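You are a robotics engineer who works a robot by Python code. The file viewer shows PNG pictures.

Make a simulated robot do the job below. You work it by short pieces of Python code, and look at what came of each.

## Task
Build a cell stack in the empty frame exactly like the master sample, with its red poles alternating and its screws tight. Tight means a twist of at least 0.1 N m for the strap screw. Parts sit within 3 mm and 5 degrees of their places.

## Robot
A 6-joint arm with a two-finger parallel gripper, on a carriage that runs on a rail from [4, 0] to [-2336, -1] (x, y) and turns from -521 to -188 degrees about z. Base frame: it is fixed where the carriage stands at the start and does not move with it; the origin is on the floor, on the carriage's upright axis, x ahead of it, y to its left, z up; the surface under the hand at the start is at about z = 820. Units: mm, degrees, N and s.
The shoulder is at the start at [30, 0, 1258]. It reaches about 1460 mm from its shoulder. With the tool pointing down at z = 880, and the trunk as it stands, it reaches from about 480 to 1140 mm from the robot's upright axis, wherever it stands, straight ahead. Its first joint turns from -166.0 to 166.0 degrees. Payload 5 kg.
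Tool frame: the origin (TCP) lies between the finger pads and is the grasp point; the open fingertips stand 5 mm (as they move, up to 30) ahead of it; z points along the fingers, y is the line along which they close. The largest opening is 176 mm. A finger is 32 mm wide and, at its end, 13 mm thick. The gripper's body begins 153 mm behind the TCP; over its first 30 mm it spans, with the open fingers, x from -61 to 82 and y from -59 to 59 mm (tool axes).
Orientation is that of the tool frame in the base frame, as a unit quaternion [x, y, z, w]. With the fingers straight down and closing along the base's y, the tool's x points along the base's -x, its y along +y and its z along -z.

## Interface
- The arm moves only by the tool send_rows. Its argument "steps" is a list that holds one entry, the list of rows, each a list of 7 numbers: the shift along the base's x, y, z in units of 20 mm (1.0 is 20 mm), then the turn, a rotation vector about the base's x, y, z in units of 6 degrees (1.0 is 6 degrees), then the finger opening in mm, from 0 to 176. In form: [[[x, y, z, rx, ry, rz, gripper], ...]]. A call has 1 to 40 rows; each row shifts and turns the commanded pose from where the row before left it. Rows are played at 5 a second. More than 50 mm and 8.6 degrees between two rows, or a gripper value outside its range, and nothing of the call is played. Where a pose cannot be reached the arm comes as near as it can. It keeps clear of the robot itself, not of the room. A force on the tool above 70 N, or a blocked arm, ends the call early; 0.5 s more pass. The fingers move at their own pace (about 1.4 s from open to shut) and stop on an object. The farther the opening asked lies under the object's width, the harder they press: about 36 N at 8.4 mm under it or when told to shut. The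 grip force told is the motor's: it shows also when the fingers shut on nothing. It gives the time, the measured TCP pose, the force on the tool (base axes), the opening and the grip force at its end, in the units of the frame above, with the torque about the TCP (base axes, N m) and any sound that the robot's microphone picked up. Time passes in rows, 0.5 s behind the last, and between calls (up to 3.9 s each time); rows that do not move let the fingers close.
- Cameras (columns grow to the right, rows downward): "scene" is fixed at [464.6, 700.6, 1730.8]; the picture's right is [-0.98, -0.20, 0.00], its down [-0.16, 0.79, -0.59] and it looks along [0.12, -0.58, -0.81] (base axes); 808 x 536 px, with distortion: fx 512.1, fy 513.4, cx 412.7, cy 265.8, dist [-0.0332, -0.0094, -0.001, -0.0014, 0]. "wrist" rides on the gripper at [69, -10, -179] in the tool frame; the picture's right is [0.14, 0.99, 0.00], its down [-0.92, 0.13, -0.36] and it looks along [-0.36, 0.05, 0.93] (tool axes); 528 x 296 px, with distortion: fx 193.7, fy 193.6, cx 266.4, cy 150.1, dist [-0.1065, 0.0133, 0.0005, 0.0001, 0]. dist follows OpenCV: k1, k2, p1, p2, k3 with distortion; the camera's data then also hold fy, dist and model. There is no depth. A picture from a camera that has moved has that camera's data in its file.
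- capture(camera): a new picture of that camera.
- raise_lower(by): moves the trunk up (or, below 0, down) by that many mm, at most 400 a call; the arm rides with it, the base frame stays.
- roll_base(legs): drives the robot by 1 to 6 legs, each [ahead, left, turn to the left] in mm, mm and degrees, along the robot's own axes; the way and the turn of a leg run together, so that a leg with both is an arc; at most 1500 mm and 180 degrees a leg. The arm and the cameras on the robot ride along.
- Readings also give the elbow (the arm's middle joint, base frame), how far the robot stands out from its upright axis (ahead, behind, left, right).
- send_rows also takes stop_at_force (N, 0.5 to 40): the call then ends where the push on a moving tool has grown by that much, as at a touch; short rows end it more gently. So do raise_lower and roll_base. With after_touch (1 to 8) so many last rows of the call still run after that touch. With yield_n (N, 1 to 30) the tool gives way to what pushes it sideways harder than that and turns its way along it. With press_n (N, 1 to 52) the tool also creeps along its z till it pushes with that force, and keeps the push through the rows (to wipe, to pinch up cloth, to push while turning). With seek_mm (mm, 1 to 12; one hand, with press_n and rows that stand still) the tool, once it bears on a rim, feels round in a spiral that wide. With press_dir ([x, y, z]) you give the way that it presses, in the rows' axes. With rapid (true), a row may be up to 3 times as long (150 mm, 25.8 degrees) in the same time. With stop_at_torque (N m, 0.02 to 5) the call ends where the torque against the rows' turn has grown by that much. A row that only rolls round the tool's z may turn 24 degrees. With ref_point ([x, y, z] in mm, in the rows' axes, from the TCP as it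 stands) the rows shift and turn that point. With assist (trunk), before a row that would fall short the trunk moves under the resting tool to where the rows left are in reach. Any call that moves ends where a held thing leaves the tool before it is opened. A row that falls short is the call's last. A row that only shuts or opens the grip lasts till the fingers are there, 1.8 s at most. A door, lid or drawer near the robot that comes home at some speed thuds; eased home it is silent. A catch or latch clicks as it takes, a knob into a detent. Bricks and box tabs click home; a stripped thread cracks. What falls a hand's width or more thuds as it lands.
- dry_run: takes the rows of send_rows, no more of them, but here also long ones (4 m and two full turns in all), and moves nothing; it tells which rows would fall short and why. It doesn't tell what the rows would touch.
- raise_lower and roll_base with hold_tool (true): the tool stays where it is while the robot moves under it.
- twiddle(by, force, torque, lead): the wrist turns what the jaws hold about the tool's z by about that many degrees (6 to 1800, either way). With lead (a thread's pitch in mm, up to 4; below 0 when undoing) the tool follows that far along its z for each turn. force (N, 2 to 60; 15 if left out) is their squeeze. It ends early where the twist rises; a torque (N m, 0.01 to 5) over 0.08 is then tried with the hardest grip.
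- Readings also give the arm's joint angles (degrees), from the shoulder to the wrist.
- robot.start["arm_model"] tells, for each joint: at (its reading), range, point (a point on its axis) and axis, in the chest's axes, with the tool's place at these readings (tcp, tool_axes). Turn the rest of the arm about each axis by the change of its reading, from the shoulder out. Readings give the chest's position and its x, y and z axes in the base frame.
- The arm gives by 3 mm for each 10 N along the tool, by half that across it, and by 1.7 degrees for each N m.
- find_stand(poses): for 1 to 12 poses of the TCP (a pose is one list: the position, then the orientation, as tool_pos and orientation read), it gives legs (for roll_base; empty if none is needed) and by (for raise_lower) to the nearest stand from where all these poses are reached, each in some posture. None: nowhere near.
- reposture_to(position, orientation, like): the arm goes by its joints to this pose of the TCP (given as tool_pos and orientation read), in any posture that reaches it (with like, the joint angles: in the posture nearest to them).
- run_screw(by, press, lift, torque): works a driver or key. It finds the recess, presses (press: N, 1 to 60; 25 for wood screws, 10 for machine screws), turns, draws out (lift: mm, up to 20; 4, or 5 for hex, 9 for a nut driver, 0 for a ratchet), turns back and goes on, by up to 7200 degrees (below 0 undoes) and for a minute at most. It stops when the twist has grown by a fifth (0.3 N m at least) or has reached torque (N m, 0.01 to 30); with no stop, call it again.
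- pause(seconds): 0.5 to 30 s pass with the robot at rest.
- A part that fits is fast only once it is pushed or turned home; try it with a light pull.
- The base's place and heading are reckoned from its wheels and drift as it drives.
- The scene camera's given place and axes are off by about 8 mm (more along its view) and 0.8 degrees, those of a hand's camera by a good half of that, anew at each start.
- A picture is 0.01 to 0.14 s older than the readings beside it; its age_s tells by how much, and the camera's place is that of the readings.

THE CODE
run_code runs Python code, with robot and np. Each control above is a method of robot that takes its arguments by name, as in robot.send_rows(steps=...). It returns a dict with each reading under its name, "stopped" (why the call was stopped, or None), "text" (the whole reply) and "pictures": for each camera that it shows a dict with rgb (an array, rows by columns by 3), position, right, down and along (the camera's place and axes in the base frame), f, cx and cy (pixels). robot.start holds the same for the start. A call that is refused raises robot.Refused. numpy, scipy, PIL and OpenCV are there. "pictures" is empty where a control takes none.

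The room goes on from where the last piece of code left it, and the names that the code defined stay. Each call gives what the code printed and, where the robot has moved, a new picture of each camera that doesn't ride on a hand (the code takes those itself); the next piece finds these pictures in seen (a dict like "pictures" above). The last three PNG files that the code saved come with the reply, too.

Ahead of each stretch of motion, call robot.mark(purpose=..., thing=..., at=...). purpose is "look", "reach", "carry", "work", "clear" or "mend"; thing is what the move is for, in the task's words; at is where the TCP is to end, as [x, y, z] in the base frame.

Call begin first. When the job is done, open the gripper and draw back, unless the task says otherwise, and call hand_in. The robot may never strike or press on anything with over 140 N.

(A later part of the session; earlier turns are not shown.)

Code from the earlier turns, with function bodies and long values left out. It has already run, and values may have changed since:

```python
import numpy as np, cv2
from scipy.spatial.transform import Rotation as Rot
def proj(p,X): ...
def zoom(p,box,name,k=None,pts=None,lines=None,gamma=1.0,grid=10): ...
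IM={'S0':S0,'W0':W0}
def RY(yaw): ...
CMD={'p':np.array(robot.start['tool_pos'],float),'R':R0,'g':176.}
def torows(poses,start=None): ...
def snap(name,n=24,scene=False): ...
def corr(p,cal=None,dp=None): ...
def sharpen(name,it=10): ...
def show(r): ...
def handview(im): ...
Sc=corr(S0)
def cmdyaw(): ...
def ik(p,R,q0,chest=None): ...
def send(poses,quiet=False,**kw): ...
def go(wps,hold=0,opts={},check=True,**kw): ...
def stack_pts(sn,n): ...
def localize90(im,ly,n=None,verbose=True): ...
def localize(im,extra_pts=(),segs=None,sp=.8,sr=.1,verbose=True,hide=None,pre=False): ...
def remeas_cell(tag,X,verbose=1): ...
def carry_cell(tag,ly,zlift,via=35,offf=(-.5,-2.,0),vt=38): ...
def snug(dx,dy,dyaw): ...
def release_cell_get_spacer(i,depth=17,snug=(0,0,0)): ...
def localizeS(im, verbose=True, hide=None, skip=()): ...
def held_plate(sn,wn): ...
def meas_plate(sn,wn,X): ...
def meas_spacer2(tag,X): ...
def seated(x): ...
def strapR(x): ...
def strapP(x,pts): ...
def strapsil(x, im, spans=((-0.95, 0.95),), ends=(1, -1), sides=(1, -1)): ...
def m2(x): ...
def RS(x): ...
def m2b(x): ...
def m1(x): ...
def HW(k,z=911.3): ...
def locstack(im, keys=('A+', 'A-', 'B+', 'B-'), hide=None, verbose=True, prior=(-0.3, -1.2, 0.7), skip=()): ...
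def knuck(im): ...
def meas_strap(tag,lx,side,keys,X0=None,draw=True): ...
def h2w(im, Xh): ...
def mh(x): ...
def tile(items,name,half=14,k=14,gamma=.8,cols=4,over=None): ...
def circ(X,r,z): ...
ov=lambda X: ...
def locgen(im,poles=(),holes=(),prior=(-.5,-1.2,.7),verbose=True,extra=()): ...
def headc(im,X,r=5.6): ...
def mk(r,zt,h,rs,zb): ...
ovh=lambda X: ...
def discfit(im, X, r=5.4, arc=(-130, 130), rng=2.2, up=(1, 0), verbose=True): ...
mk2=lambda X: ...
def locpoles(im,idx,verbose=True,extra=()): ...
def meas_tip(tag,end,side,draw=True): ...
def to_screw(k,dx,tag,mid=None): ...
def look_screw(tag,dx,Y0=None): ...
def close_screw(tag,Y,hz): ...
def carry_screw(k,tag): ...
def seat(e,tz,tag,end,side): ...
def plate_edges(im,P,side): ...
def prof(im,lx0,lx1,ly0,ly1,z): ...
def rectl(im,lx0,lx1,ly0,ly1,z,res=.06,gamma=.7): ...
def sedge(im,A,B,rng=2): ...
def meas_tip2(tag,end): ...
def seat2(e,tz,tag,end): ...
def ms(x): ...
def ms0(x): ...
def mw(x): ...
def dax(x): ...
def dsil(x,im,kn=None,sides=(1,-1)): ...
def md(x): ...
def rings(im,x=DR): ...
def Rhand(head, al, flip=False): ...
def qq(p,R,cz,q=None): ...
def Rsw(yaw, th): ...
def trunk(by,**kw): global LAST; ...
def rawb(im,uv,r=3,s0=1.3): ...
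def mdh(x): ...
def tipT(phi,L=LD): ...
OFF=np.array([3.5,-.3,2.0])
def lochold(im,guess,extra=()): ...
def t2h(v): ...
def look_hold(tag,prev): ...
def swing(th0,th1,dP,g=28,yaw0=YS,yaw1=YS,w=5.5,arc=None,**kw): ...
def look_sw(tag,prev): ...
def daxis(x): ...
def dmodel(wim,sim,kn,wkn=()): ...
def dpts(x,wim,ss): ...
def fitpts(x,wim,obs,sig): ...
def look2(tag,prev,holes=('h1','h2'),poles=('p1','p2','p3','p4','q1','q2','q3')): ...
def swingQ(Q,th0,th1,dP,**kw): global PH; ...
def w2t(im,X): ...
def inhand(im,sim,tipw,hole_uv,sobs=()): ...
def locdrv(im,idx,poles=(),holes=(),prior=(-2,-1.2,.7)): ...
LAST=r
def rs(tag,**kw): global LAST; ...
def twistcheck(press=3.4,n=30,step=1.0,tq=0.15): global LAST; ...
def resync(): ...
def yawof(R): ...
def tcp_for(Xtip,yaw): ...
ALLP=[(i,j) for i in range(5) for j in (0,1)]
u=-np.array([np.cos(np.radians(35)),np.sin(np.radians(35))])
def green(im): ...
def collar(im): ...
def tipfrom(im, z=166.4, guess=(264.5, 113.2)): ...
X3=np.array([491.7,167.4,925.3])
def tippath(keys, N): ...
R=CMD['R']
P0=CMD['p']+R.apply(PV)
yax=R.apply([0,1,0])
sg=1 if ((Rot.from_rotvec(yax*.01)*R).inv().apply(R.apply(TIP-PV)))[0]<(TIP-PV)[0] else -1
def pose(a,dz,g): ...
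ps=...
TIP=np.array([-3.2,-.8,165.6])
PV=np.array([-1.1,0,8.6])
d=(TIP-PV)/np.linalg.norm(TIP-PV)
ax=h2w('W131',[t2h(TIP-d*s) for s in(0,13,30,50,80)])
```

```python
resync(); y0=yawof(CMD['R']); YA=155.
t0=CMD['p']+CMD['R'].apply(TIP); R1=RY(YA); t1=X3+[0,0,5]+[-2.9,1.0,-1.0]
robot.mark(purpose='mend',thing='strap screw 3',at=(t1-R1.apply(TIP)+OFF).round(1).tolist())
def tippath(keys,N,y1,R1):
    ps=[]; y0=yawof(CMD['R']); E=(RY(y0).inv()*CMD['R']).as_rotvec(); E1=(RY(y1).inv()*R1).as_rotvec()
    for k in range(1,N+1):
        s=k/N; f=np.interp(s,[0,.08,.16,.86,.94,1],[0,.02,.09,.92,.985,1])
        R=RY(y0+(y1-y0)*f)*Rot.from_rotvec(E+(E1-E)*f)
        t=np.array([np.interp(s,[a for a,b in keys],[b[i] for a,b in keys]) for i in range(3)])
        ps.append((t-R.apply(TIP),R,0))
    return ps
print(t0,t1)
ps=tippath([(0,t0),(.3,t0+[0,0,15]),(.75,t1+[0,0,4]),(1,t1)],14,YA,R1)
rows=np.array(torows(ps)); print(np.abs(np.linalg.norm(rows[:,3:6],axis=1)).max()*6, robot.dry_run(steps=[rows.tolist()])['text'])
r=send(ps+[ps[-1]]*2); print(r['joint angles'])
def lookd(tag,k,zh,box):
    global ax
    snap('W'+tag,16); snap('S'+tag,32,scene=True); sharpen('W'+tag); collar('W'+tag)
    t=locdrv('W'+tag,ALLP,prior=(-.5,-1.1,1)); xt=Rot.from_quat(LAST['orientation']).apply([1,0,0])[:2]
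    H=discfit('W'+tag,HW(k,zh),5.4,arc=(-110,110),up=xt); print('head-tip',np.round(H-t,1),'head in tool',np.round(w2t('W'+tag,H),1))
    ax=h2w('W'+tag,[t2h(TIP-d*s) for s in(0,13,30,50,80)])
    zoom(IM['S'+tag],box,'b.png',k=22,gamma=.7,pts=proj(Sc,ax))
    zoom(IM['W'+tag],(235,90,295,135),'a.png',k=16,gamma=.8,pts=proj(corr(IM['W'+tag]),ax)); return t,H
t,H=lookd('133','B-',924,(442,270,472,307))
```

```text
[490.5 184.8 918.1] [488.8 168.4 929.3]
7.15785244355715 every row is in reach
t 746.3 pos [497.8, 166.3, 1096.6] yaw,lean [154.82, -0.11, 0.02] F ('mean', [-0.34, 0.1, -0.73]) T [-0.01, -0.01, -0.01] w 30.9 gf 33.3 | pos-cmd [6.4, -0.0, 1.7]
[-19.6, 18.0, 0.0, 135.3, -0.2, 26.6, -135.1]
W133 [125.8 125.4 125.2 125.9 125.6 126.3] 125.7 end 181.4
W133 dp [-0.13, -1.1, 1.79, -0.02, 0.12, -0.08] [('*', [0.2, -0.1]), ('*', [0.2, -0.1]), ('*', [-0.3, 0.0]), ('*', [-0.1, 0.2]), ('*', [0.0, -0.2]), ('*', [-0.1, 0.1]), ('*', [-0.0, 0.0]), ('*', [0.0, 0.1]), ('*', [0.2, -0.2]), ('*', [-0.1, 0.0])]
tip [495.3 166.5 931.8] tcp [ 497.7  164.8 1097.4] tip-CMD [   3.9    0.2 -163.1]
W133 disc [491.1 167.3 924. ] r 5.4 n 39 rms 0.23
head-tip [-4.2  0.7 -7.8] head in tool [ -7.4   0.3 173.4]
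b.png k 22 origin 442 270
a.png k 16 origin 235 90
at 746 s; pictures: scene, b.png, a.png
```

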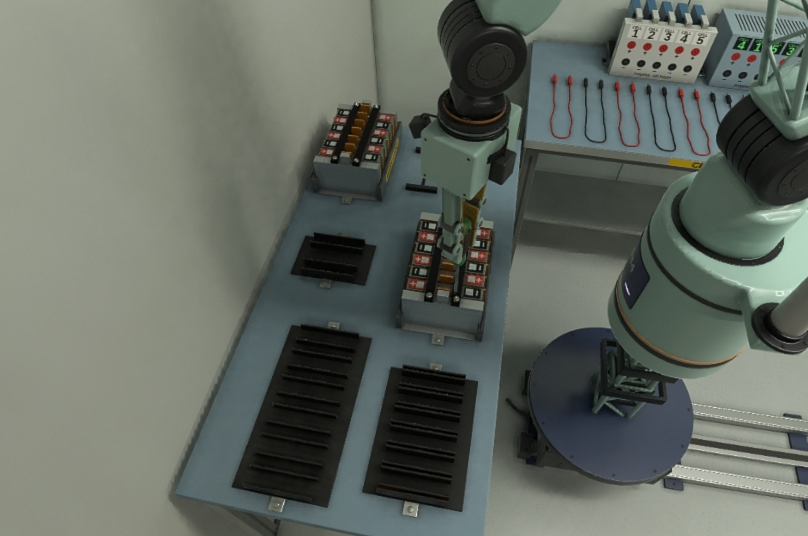

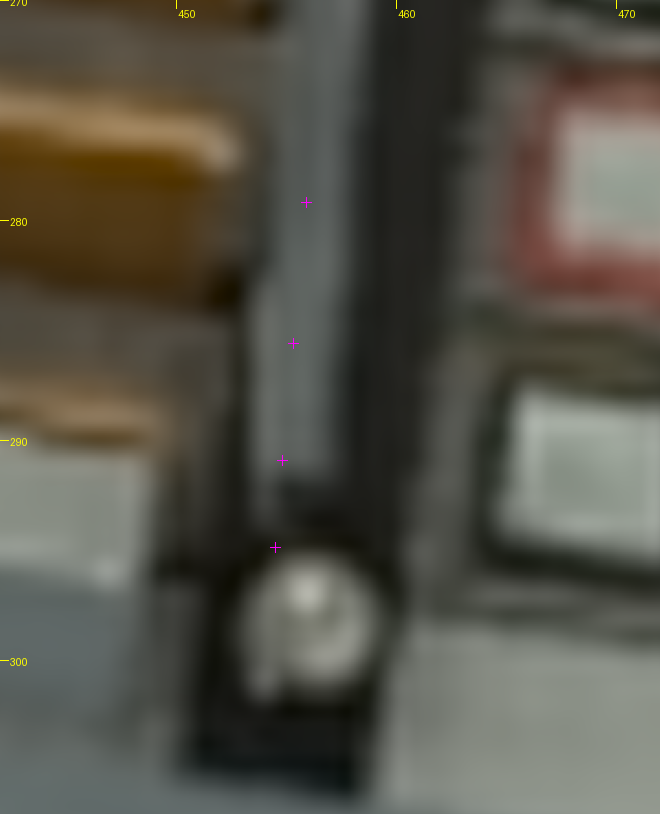

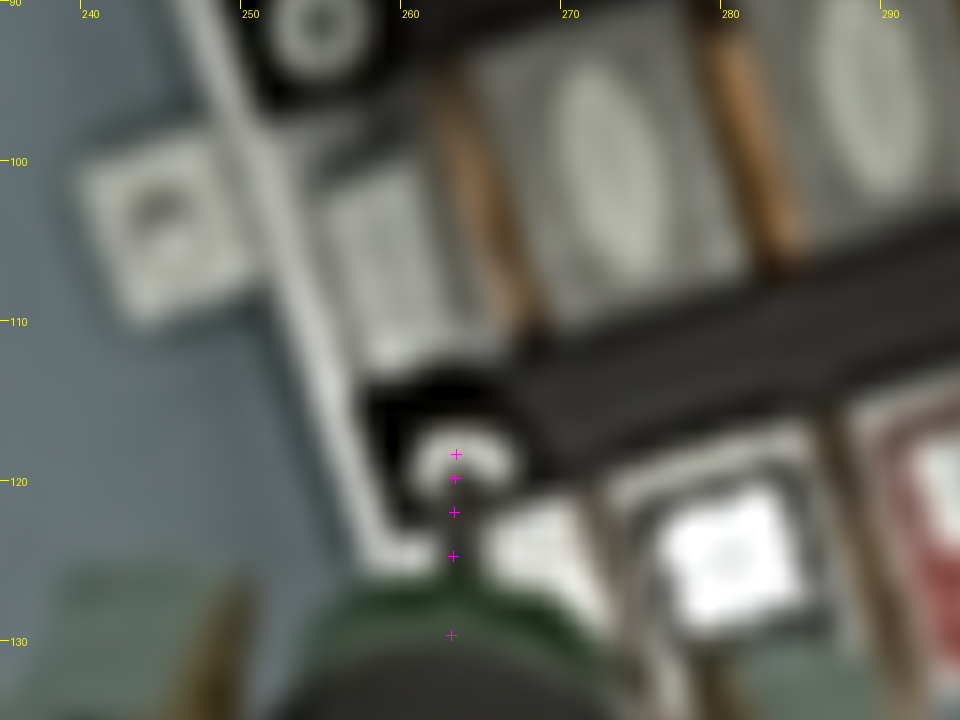

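```python
robot.mark(purpose='mend',thing='strap screw 3',at=[494,167,1088])
r=go([(CMD['p']+[-3.5,.6,-3.5],None,0,0,6)],hold=2)
t,H=lookd('134','B-',924,(442,270,472,307))
e=(H-t)[:2]+[.5,0]; print(e)
if np.hypot(*e)<1.5:
    r=send([(CMD['p'].copy(),CMD['R'],0)]*8,press_n=6,press_dir=[0,0,-1]); print(r['force'])
    t,H=lookd('135','B-',924,(442,270,472,307))
```

```text
t 747.2 pos [493.9, 166.7, 1093.5] yaw,lean [154.82, -0.11, 0.02] F ('mean', [-0.29, 0.11, -1.02]) T [-0.01, -0.01, -0.01] w 30.9 gf 33.9 | pos-cmd [6.0, -0.2, 2.1]
W134 [125.6 125.3 125.2 125.9 125.7 126.3] 125.67 end 181.4
W134 dp [-0.36, -0.98, 0.22, 0.05, 0.23, -0.08] [('*', [0.2, -0.0]), ('*', [0.4, -0.2]), ('*', [-0.2, 0.1]), ('*', [-0.1, -0.0]), ('*', [-0.0, 0.1]), ('*', [-0.1, 0.0]), ('*', [-0.1, 0.1]), ('*', [0.3, -0.2]), ('*', [-0.2, 0.1])]
tip [491.  167.  926.5] tcp [ 493.5  165.6 1092.1] tip-CMD [   3.1    0.1 -164.9]
W134 disc [491.2 167.5 924. ] r 5.22 n 39 rms 0.22
head-tip [ 0.3  0.6 -2.5] head in tool [ -3.2  -1.4 168.1]
b.png k 22 origin 442 270
a.png k 16 origin 235 90
[0.8 0.6]
t 749.0 pos [493.8, 166.4, 1087.8] yaw,lean [154.82, -0.36, -0.04] F ('mean', [0.31, 0.18, 1.79]) T [0.02, -0.11, 0.0] w 30.9 gf 33.8 | pos-cmd [3.5, -0.3, 2.0]
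[0.4, 0.4, 5.3]
W135 [125.6 125.2 125.1 125.8 125.7 126.3] 125.62 end 181.5
W135 dp [0.15, -1.15, 1.66, 0.0, 0.22, -0.06] [('*', [0.1, -0.1]), ('*', [0.4, -0.0]), ('*', [-0.0, 0.0]), ('*', [-0.1, 0.1]), ('*', [0.0, 0.1]), ('*', [-0.1, -0.1]), ('*', [-0.1, 0.1]), ('*', [0.3, -0.3]), ('*', [-0.1, 0.1])]
tip [491.9 167.7 921. ] tcp [ 493.8  165.9 1086.6] tip-CMD [   1.6    1.  -164.8]
W135 disc [490.8 167.8 924. ] r 5.34 n 38 rms 0.26
head-tip [-1.1  0.1  3. ] head in tool [ -4.2  -0.5 162.6]
b.png k 22 origin 442 270
a.png k 16 origin 235 90
at 749 s; pictures: scene, b.png, a.png
```

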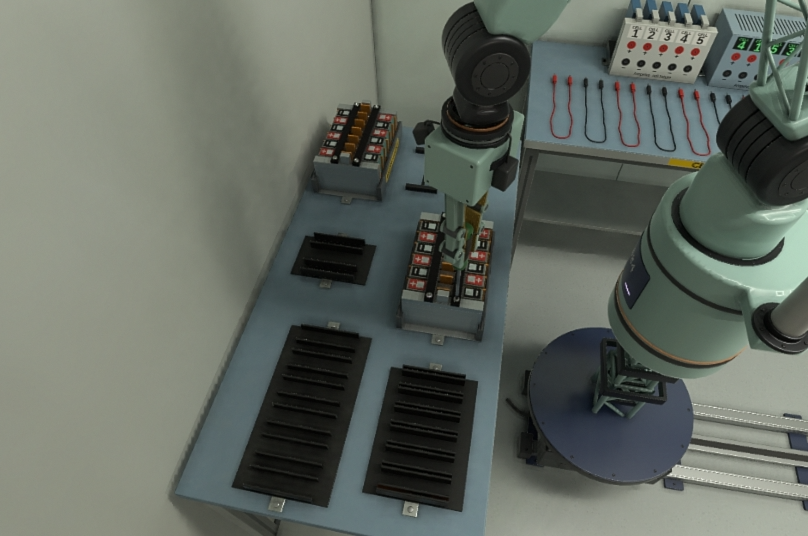

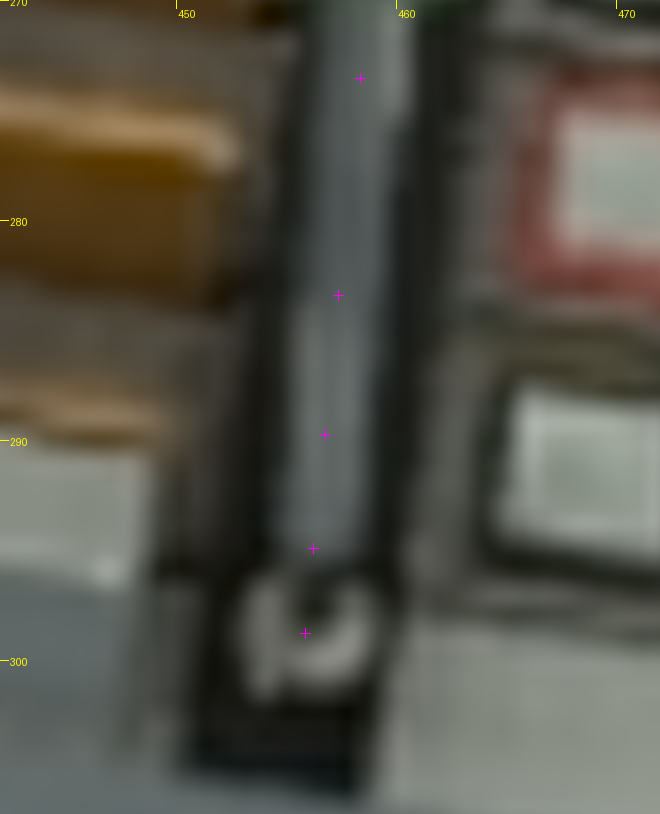

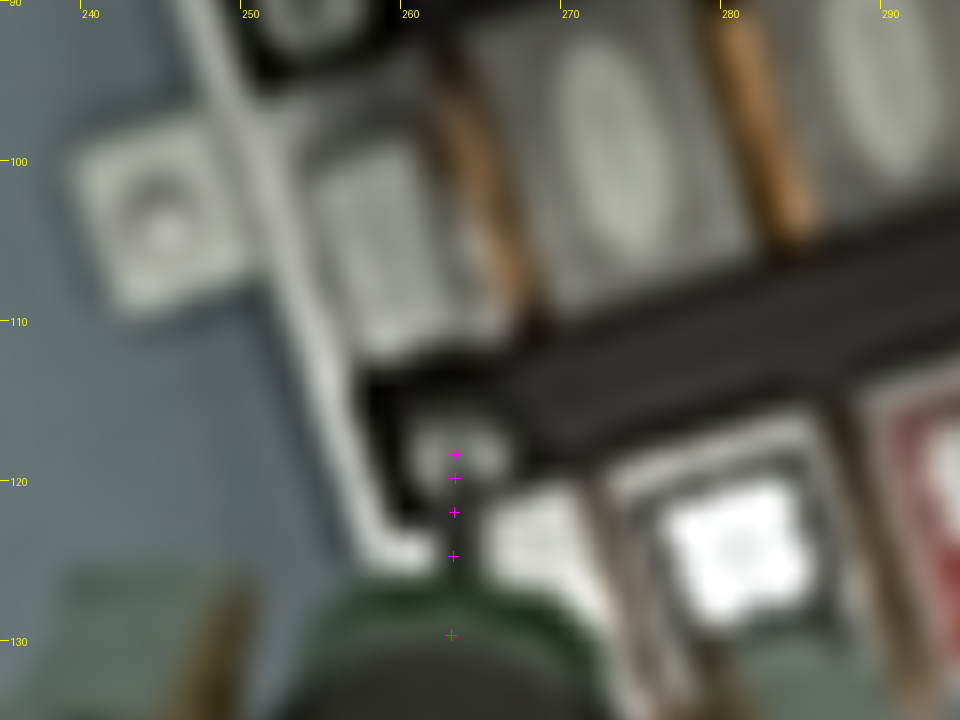

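```python
robot.mark(purpose='mend',thing='screwdriver',at=[491,168.4,1088])
p=CMD['p'].copy(); R=CMD['R']; s=R.apply([-3.4,-.6,0]); s[2]=-.6
ps=[(p,R,27.5)]+[(p+s*f,R,27.5) for f in(.5,1,1,1)]+[(p+s,R,0)]*3
r=send(ps); print(r['force'])
TIP=np.array([0,-.2,165.4]); d=(TIP-PV)/np.linalg.norm(TIP-PV)
t,H=lookd('136','B-',924,(442,270,472,307))
```

```text
t 751.9 pos [491.5, 168.4, 1087.7] yaw,lean [154.82, -0.11, 0.02] F ('mean', [0.7, -0.54, 5.82]) T [-0.01, -0.07, -0.01] w 30.9 gf 33.6 | pos-cmd [4.0, -0.3, 2.5]
[0.2, 0.7, 5.4]
W136 [125.5 124.7 124.3 125.7 125.  125.5] 125.12 end 182.4
W136 dp [0.24, -1.62, 2.07, 0.07, 0.15, -0.02] [('*', [0.1, -0.1]), ('*', [0.2, -0.0]), ('*', [-0.2, 0.1]), ('*', [-0.0, 0.2]), ('*', [0.0, -0.3]), ('*', [0.0, 0.2]), ('*', [-0.0, -0.2]), ('*', [-0.0, 0.2]), ('*', [0.2, -0.2]), ('*', [-0.2, 0.0])]
tip [491.6 167.1 921.1] tcp [ 491.9  167.4 1086.5] tip-CMD [   4.1   -1.6 -164.1]
W136 disc [491.9 167.  924. ] r 5.27 n 40 rms 0.27
head-tip [ 0.2 -0.1  2.9] head in tool [  0.3  -0.2 162.5]
b.png k 22 origin 442 270
a.png k 16 origin 235 90
at 752 s; pictures: scene, b.png, a.png
```

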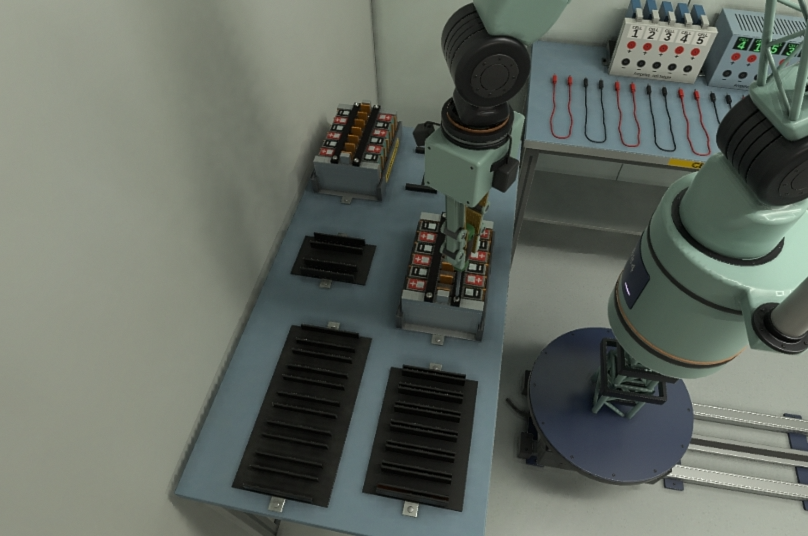

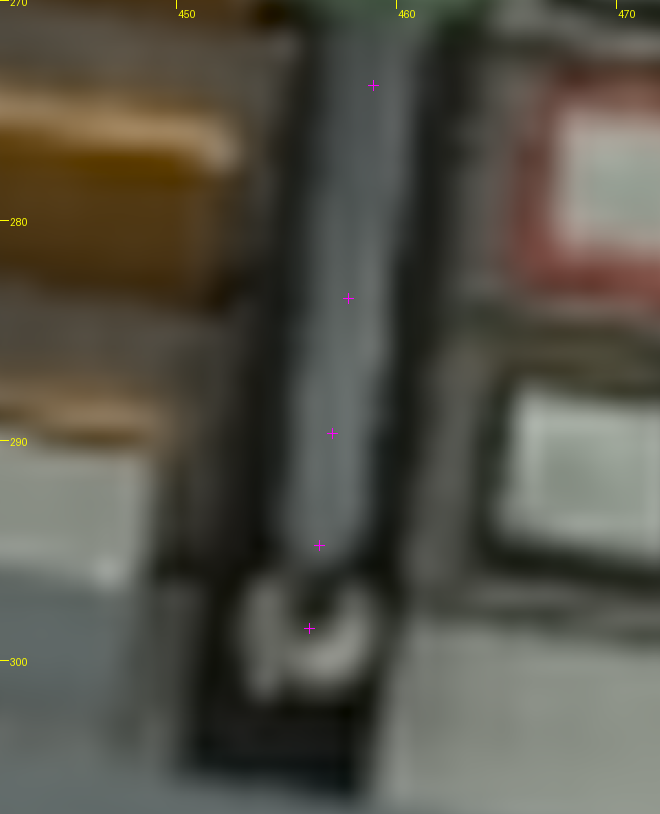

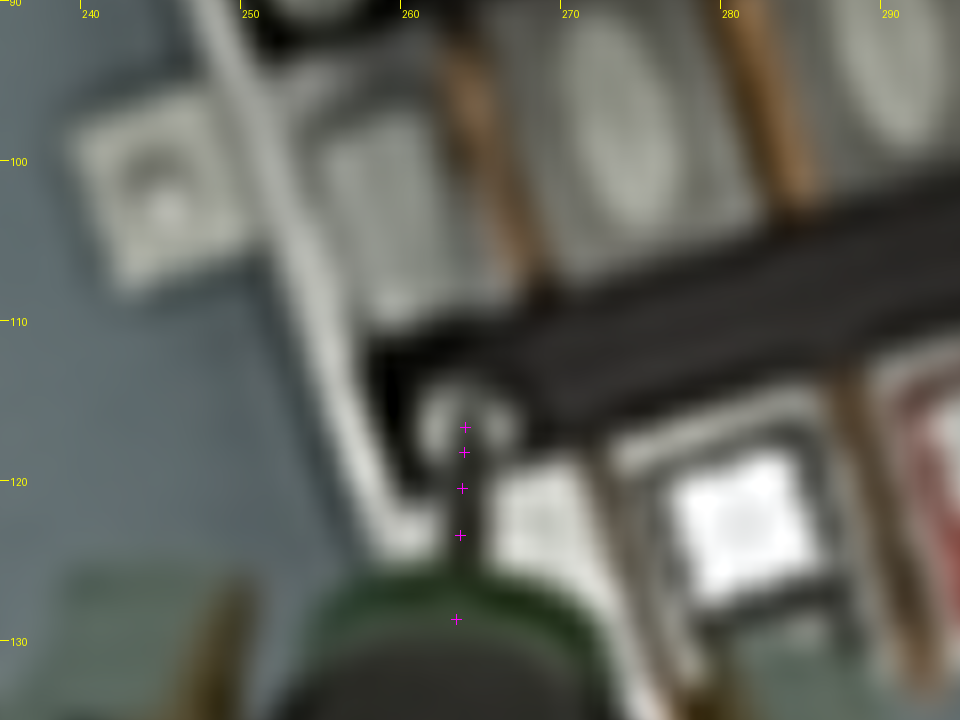

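```python
robot.mark(purpose='work',thing='strap screw 3',at=[491.5,168.4,1087])
def prof(total,vmax):
    n=int(np.ceil(abs(total)/vmax))+2; w=np.ones(n); w[[0,-1]]=.3; w[[1,-2]]=.7; return np.cumsum(w)/w.sum()*total
def rolls(p,R,total,vmax): return [(p.copy(),R*Rot.from_rotvec([0,0,np.radians(a)]),0) for a in prof(total,vmax)]
def stroke(down,total=270,vmax=13.5,tq=.2):
    q0=LAST['joint angles'][6]; p=CMD['p']+[0,0,-down]; R=CMD['R']
    ps=([(p,R,0)] if down else [])+rolls(p,R,total,vmax)
    r=send(ps,stop_at_torque=tq,quiet=True); show(r); print('   turned',round(r['joint angles'][6]-q0,1),'q7',r['joint angles'][6],'F',r['force']); return r
r=stroke(1.6)
t,H=lookd('137','B-',923.3,(442,270,472,307))
```

```text
t 756.9 pos [491.4, 169.7, 1086.1] yaw,lean [-114.91, -0.12, 0.61] F [-0.3, 0.5, 9.3] T [-0.1, 0.05, 0.01] w 30.9 gf 33.4 | pos-cmd [3.9, 1.0, 2.5]
   turned 271.7 q7 136.9 F [-0.3, 0.5, 9.3]
W137 [125.7 125.3 124.9 124.8 125.3 125.8] 125.3 end 182.2
W137 dp [-0.17, -1.22, 1.41, 0.04, 0.07, -0.04] [('*', [1.0, 0.0]), ('*', [-0.1, -0.2]), ('*', [-0.1, -0.0]), ('*', [0.0, 0.1])]
tip [491.5 166.5 919.4] tcp [ 490.8  168.6 1084.8] tip-CMD [   4.    -2.2 -164.2]
W137 disc [492.1 167.3 923.3] r 5.37 n 40 rms 0.32
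head-tip [0.6 0.8 3.9] head in tool [  0.9   0.  161.5]
b.png k 22 origin 442 270
a.png k 16 origin 235 90
at 757 s; pictures: scene, b.png, a.png
```

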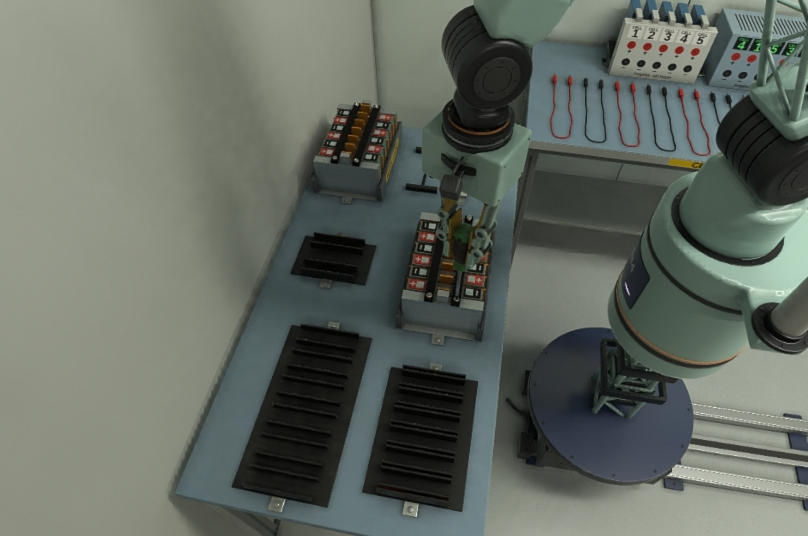

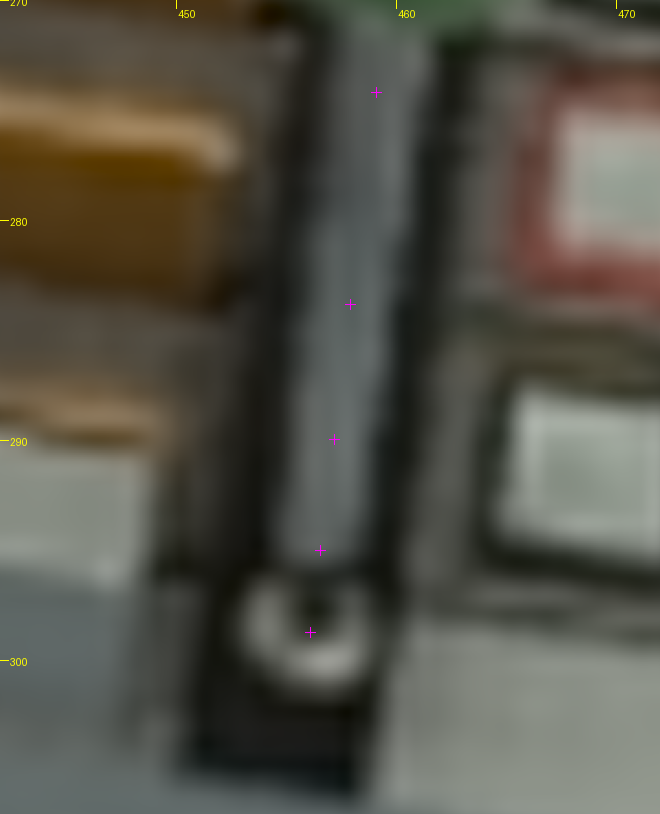

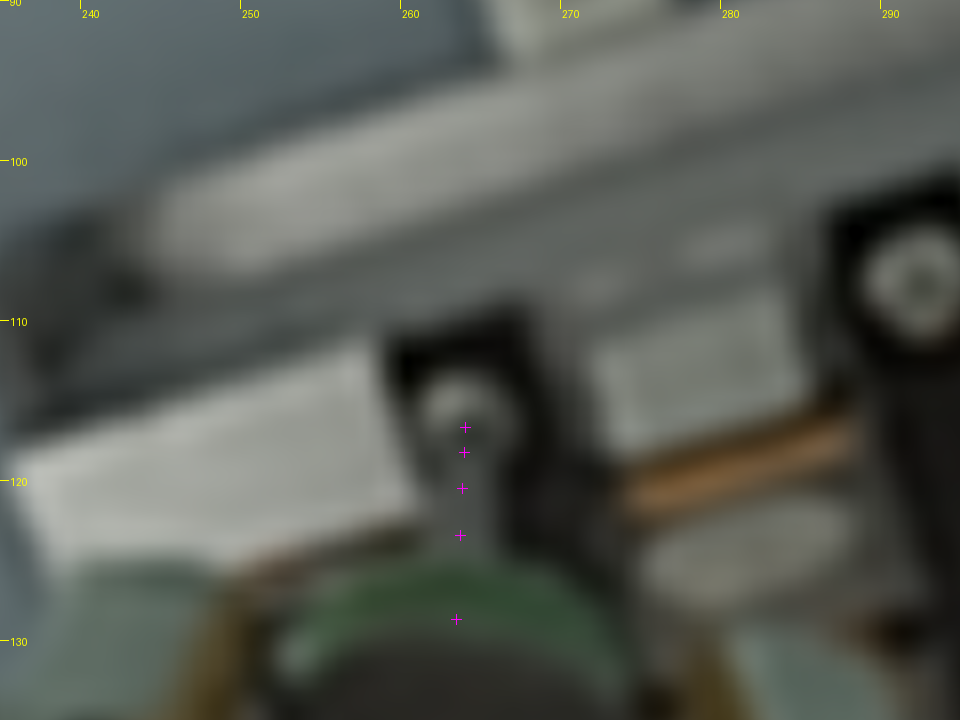

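```python
def headtool(tag,zd=162.3):
    snap('W'+tag,12); sharpen('W'+tag); im='W'+tag; hv=handview(im)
    IM['HH']=dict(IM[im],**{k:hv[k] for k in('position','right','down','along')},dp=None)
    X=discfit('HH',[-TIP[0],TIP[1],-zd],5.35,arc=(-110,110),up=(-1,0),verbose=False); return t2h(X)
def reseat(total=272,lift=7.5,more=.75):
    p=CMD['p'].copy(); R=CMD['R']; up=p+[0,0,lift]
    b=rolls(up,R,-total,22); Rb=b[-1][1]
    ps=[(p+[0,0,lift*.6],R,0),(up,R,0)]+b+[(p+[0,0,lift*.4],Rb,0),(p+[0,0,.5],Rb,0),(p-[0,0,more],Rb,0),(p-[0,0,more],Rb,0),(p-[0,0,more],Rb,0)]
    r=send(ps,quiet=True); show(r); return r
robot.mark(purpose='work',thing='strap screw 3',at=[491.5,168.4,1085])
n=138
for vm in(13.5,7.3):
    z0=LAST['tool_pos'][2]; r=reseat(); h=headtool(str(n)); n+=1; print('   head in tool',np.round(h,1))
    if r['stopped'] or abs(r['tool_pos'][2]-z0)>1.3 or np.hypot(*h[:2])>2: print('check'); break
    r=stroke(0,272,vm,.17)
    if r['stopped']: break
t,H=lookd(str(n),'B-',922.3,(442,270,472,307)); print(n)
```

```text
t 761.8 pos [492.5, 169.7, 1086.9] yaw,lean [156.68, 0.16, 0.2] F ('mean', [-0.74, -0.62, 9.33]) T [-0.27, 0.1, -0.05] w 30.9 gf 33.6 | pos-cmd [5.0, 1.0, 4.0]
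   head in tool [ -0.9  -0.1 162.3]
t 766.6 pos [491.2, 166.6, 1086.2] yaw,lean [-114.65, 0.0, 0.0] F [0.2, 0.7, 5.9] T [0.24, 0.12, -0.01] w 30.9 gf 33.7 | pos-cmd [3.7, -2.1, 3.3]
   turned 271.0 q7 134.5 F [0.2, 0.7, 5.9]
t 771.5 pos [490.7, 168.4, 1085.6] yaw,lean [156.82, -0.16, -0.2] F ('mean', [0.71, 0.09, 8.67]) T [-0.01, -0.07, -0.02] w 30.9 gf 33.6 | pos-cmd [3.2, -0.3, 3.5]
   head in tool [  0.4  -0.2 162.3]
t 779.5 pos [492.7, 167.9, 1085.2] yaw,lean [6.77, -0.34, -0.02] F [0.9, 2.4, -3.1] T [0.98, 0.02, 0.02] w 30.9 gf 34.1 | pos-cmd [3.5, -0.3, 2.0]
  > stopped in row 23: the torque grew by the amount asked; the commanded pose is now the measured one
   turned 150.4 q7 13.4 F [0.9, 2.4, -3.1]
W140 [125.1 124.7 124.5 124.7 124.9 125.3] 124.87 end 182.2
W140 dp [-0.78, -1.22, 1.33, 0.13, -0.08, -0.02] [('*', [-0.4, 0.2]), ('*', [-0.4, -0.1]), ('*', [-0.0, 0.1]), ('*', [0.1, -0.1]), ('*', [-0.1, 0.1]), ('*', [0.1, -0.2]), ('*', [0.1, 0.1]), ('*', [0.1, -0.2]), ('*', [0.1, 0.1])]
tip [494.  167.5 919. ] tcp [ 492.3  167.5 1084.4] tip-CMD [   4.8   -0.7 -164.2]
W140 disc [491.9 167.4 922.3] r 5.33 n 40 rms 0.15
head-tip [-2.  -0.1  3.3] head in tool [  2.   -0.1 162.1]
b.png k 22 origin 442 270
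a.png k 16 origin 235 90
140
at 780 s; pictures: scene, b.png, a.png
```

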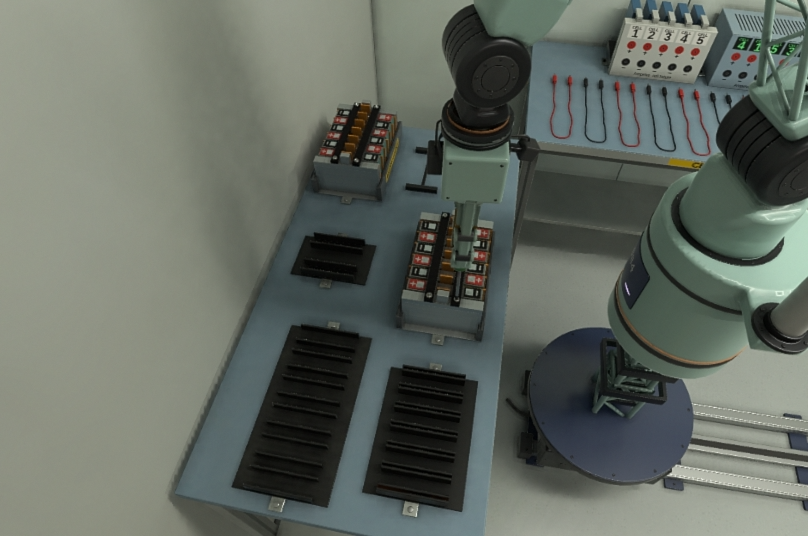

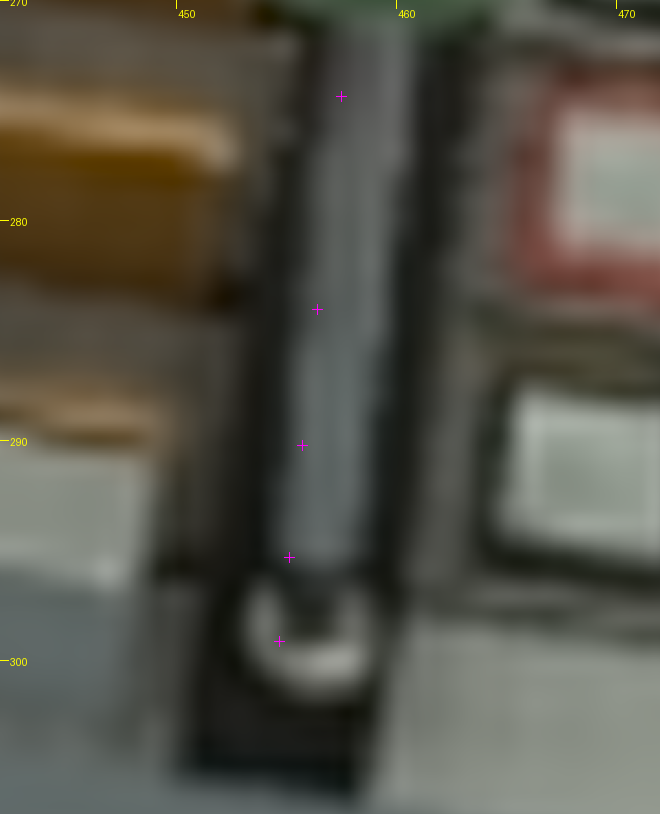

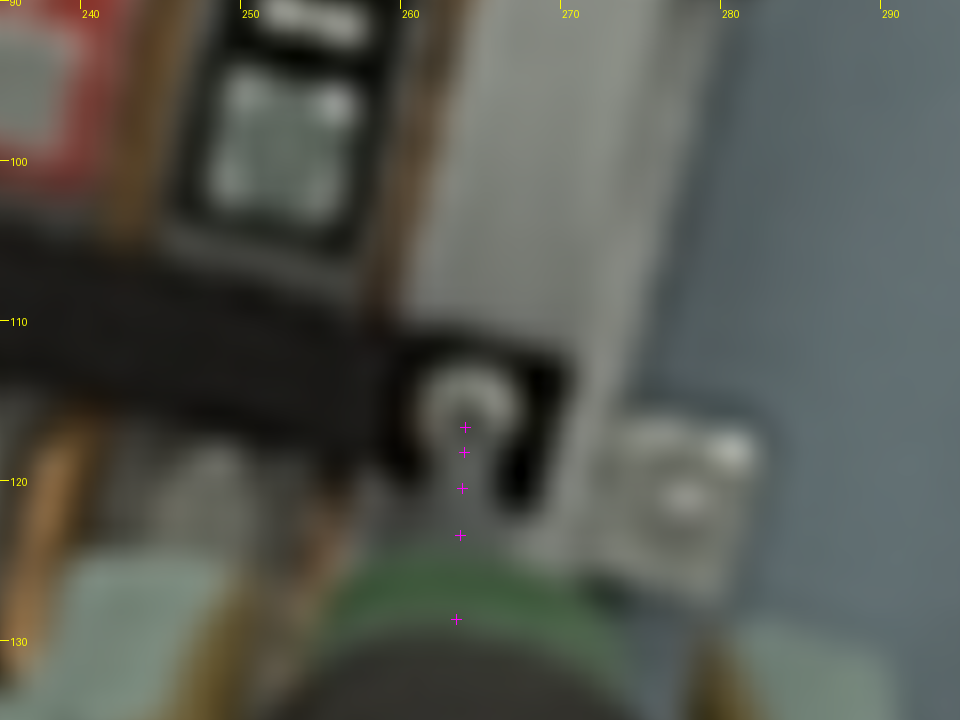

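```python
r=robot.pause(seconds=0.6); LAST=r; print(r['text'])
tile([(s,HW('B-',923)) for s in('S127','S134','S137','S140')]+[(s,HW('B+',923)) for s in('S114','S122','S123','S127')],'c.png',half=7,k=24,gamma=.8,over=lambda X:[circ(X+[0,-.7,0],5.5,919)])
```

```text
clock: 780.1
tool_pos: [492.5, 167.9, 1085.2]
orientation: [-0.058, 0.998, 0.001, 0.005]
force: [0.8, -1.8, -0.3]
mean force: [0.3, 0.4, 0.34]
torque: [-0.8, -0.28, -0.01]
width: 30.9
gripper_force: 34.0
joint angles: [-20.0, 18.8, 0.0, 136.6, -0.4, 24.0, 13.7]
elbow: [264.4, 87.1, 1827.0]
trunk travel left (down, up): [-194.0, 156.0]
robot x, y, heading: [2.9, -1.7, 0.1]
stands out: [557.0, 2566.0, 343.0, 247.0]
chest position: [1.0, -0.3, 1226.7]
chest axes: [[1.0, 0.0, 0.0], [0.0, 1.0, 0.0], [0.0, 0.0, 1.0]]
at 780 s; pictures: scene, c.png
```

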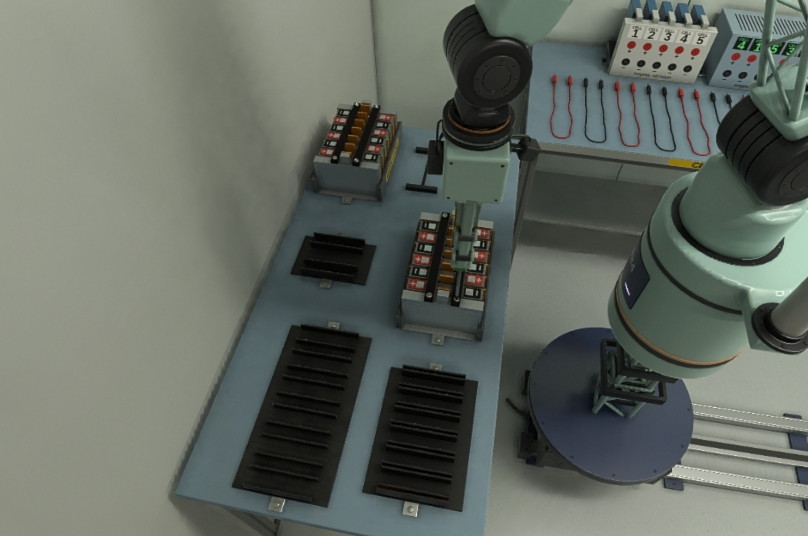

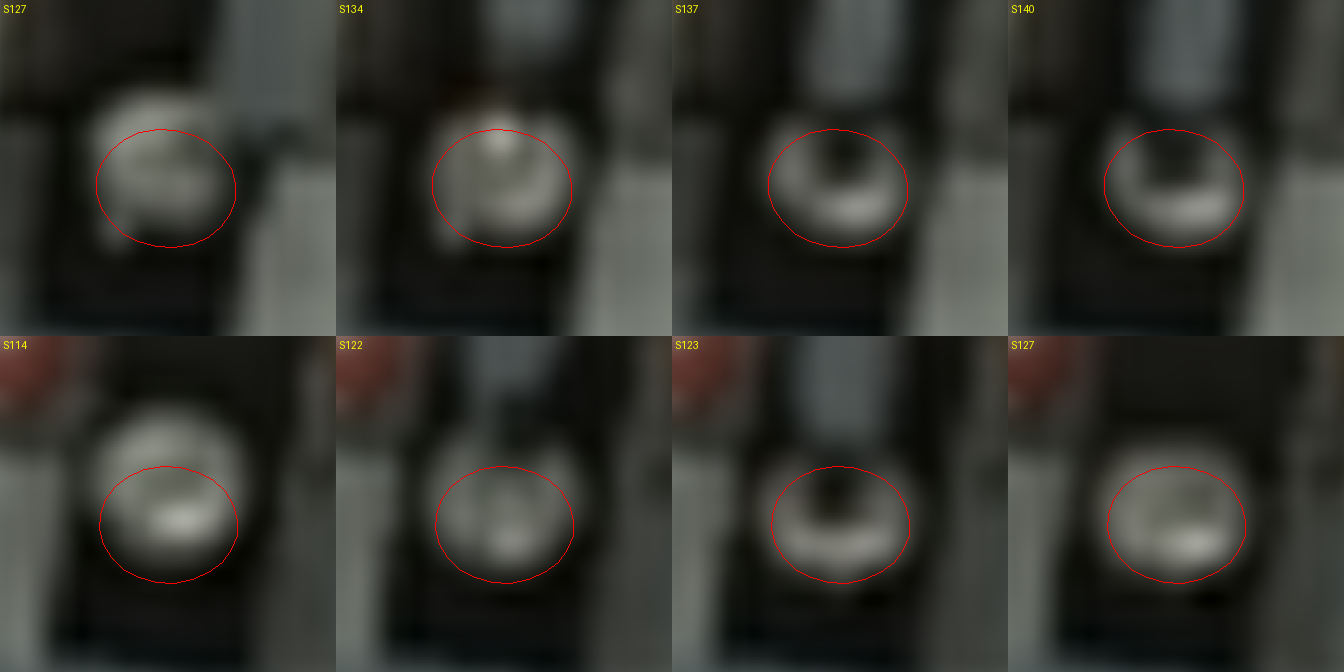

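```python
robot.mark(purpose='work',thing='strap screw 3',at=[492,168,1085])
def slowturn(down=3.2,step=1.2,n=36,tq=.2,side=(0,0)):
    q0=LAST['joint angles'][6]; p0=CMD['p'].copy(); p=p0+[side[0],side[1],-down]; R=CMD['R']
    ps=[((p+p0)/2,R,0),(p,R,0),(p,R,0)]+[(p,R*Rot.from_rotvec([0,0,np.radians(step*(k+1))]),0) for k in range(n)]
    r=send(ps,stop_at_torque=tq,quiet=True); show(r); print('   turned',round(r['joint angles'][6]-q0,1),'q7',r['joint angles'][6],'F',r['force'],'T',r['torque']); return r
r=slowturn(side=(-.8,0))
```

```text
t 789.6 pos [493.4, 168.4, 1086.0] yaw,lean [-22.73, -0.9, 0.18] F [0.7, -0.7, 0.8] T [-0.36, -0.1, 0.0] w 30.9 gf 33.8 | pos-cmd [3.5, -0.3, 2.0]
  > stopped in row 30: the torque grew by the amount asked; the commanded pose is now the measured one
   turned 30.3 q7 44.0 F [0.7, -0.7, 0.8] T [-0.36, -0.1, 0.0]
at 790 s; pictures: scene
```

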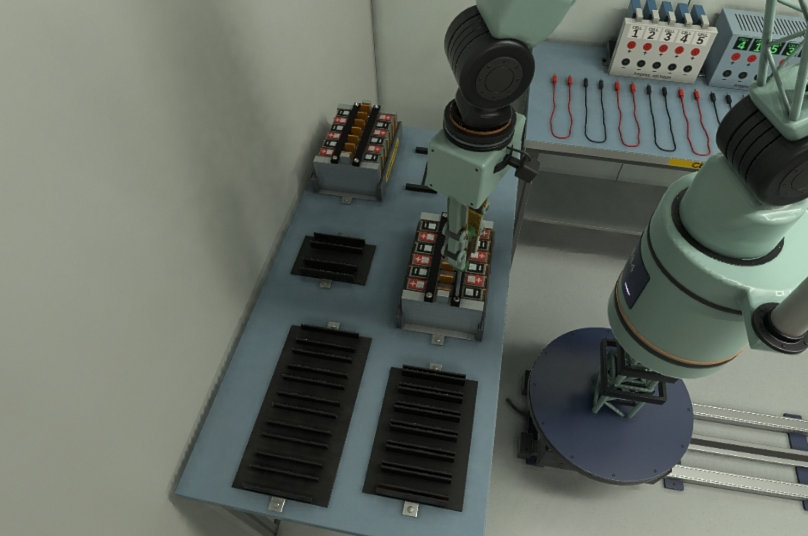

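```python
robot.mark(purpose='work',thing='strap screw 3',at=[492,168,1085])
def holdturn(down=0,ang=0,side=(0,0)):
    p0=CMD['p'].copy(); p=p0+[side[0],side[1],-down]; R=CMD['R']; ps=[]
    if down: ps+=[((p+p0)/2,R,0),(p,R,0)]
    n=int(np.ceil(abs(ang)/2))
    ps+=[(p,R*Rot.from_rotvec([0,0,np.radians(ang*(k+1)/n)]),0) for k in range(n)]
    r=send(ps+[ps[-1]]*2,quiet=True); print('pos',r['tool_pos'],'q7',r['joint angles'][6],'F',r['mean force'],'T',r['torque'],r['stopped'], r.get('sound')); return r['torque'][2]
tz=holdturn(5.0,4,side=(-1.2,0))
for i in range(4):
    if tz>.14: break
    tz=holdturn(0,4)
```

```text
pos [490.4, 168.2, 1084.6] q7 48.2 F [0.34, 0.15, 14.62] T [0.28, 0.08, 0.21] None None
at 791 s; pictures: scene
```

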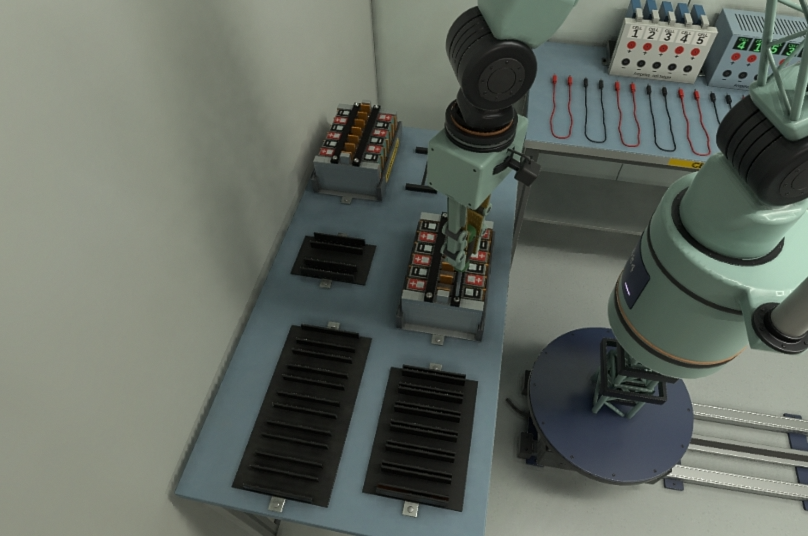

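```python
h=headtool('141'); collar('W141'); print(np.round(h,1))
TIP=np.array([h[0],h[1],165.2]); d=(TIP-PV)/np.linalg.norm(TIP-PV)
X4=np.array([493.8,-38.2,926.8]); YB=130.
# command-to-true offset as it stands, without the wind-up of the press
off=np.array(LAST['tool_pos'])-CMD['p']-[0,0,4.4]; print(off)
t0=CMD['p']+CMD['R'].apply(TIP); t1=X4+[0,0,7]-off+[0,.5,1.0]
robot.mark(purpose='carry',thing='screwdriver to strap screw 4',at=(t1-RY(YB).apply(TIP)+off).round(1).tolist())
Ru=CMD['R']*Rot.from_rotvec([0,0,np.radians(-5)]); p=CMD['p'].copy()
pre=[(p+[0,0,2],Ru,0),(p+[0,0,7],Ru,0),(p+[0,0,15],Ru,0)]
keep=dict(CMD); CMD['p']=pre[-1][0]; CMD['R']=Ru; ta=CMD['p']+Ru.apply(TIP)
zc=948-off[2]
def ease(s): return s*s*(3-2*s)
keys=[(0,ta)]+[(s,np.r_[(ta+(t1-ta)*ease((s-.04)/.84))[:2],np.interp(s,[0,.14,.8,1],[ta[2],zc,zc,t1[2]])]) for s in np.linspace(.04,.88,22)]+[(1,t1)]
ps=pre+tippath(keys,27,YB,RY(YB)); CMD.update(keep)
rows=np.array(torows(ps)); print(np.abs(np.linalg.norm(rows[:,3:6],axis=1)).max()*6, robot.dry_run(steps=[rows.tolist()])['text'])
print(np.round([q+R_.apply(TIP)+off for q,R_,g in ps[::3]],0).tolist())
r=send(ps+[ps[-1]]*2); print(r['joint angles'])
t,H=lookd('142','A-',925.5,(454,192,484,228))
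```

```text
W141 [125.2 124.7 124.7 124.7 125.2 125.6] 125.02 end 182.1
[  0.9  -0.8 162.3]
[ 1.7 -0.5  1.2]
6.663496641268732 every row is in reach
[[492.0, 167.0, 917.0], [492.0, 167.0, 935.0], [492.0, 158.0, 947.0], [492.0, 132.0, 948.0], [493.0, 97.0, 948.0], [493.0, 57.0, 948.0], [493.0, 18.0, 948.0], [494.0, -14.0, 948.0], [494.0, -34.0, 947.0], [494.0, -38.0, 940.0]]
t 797.6 pos [492.0, -37.6, 1099.1] yaw,lean [129.84, -0.26, 0.25] F ('mean', [0.52, 0.21, -0.84]) T [-0.05, 0.01, 0.01] w 30.9 gf 34.1 | pos-cmd [1.1, -0.6, 0.3]
[4.4, 15.9, 0.0, 139.0, -0.5, 24.8, -133.8]
W142 [125.3 124.8 124.7 124.8 124.5 125.4] 124.92 end 182.6
W142 dp [-0.67, -1.21, 0.72, 0.02, -0.05, -0.02] [('*', [-0.0, -0.2]), ('*', [0.1, 0.2]), ('*', [-0.0, -0.2]), ('*', [-0.0, 0.2])]
tip [494.8 -38.6 933.7] tcp [ 492.9  -38.  1098.9] tip-CMD [   3.9   -1.6 -165.1]
W142 disc [492.9 -37.7 925.5] r 5.28 n 40 rms 0.19
head-tip [-1.9  1.  -8.2] head in tool [ -1.1   0.  173.4]
b.png k 22 origin 454 192
a.png k 16 origin 235 90
at 798 s; pictures: scene, b.png, a.png
```

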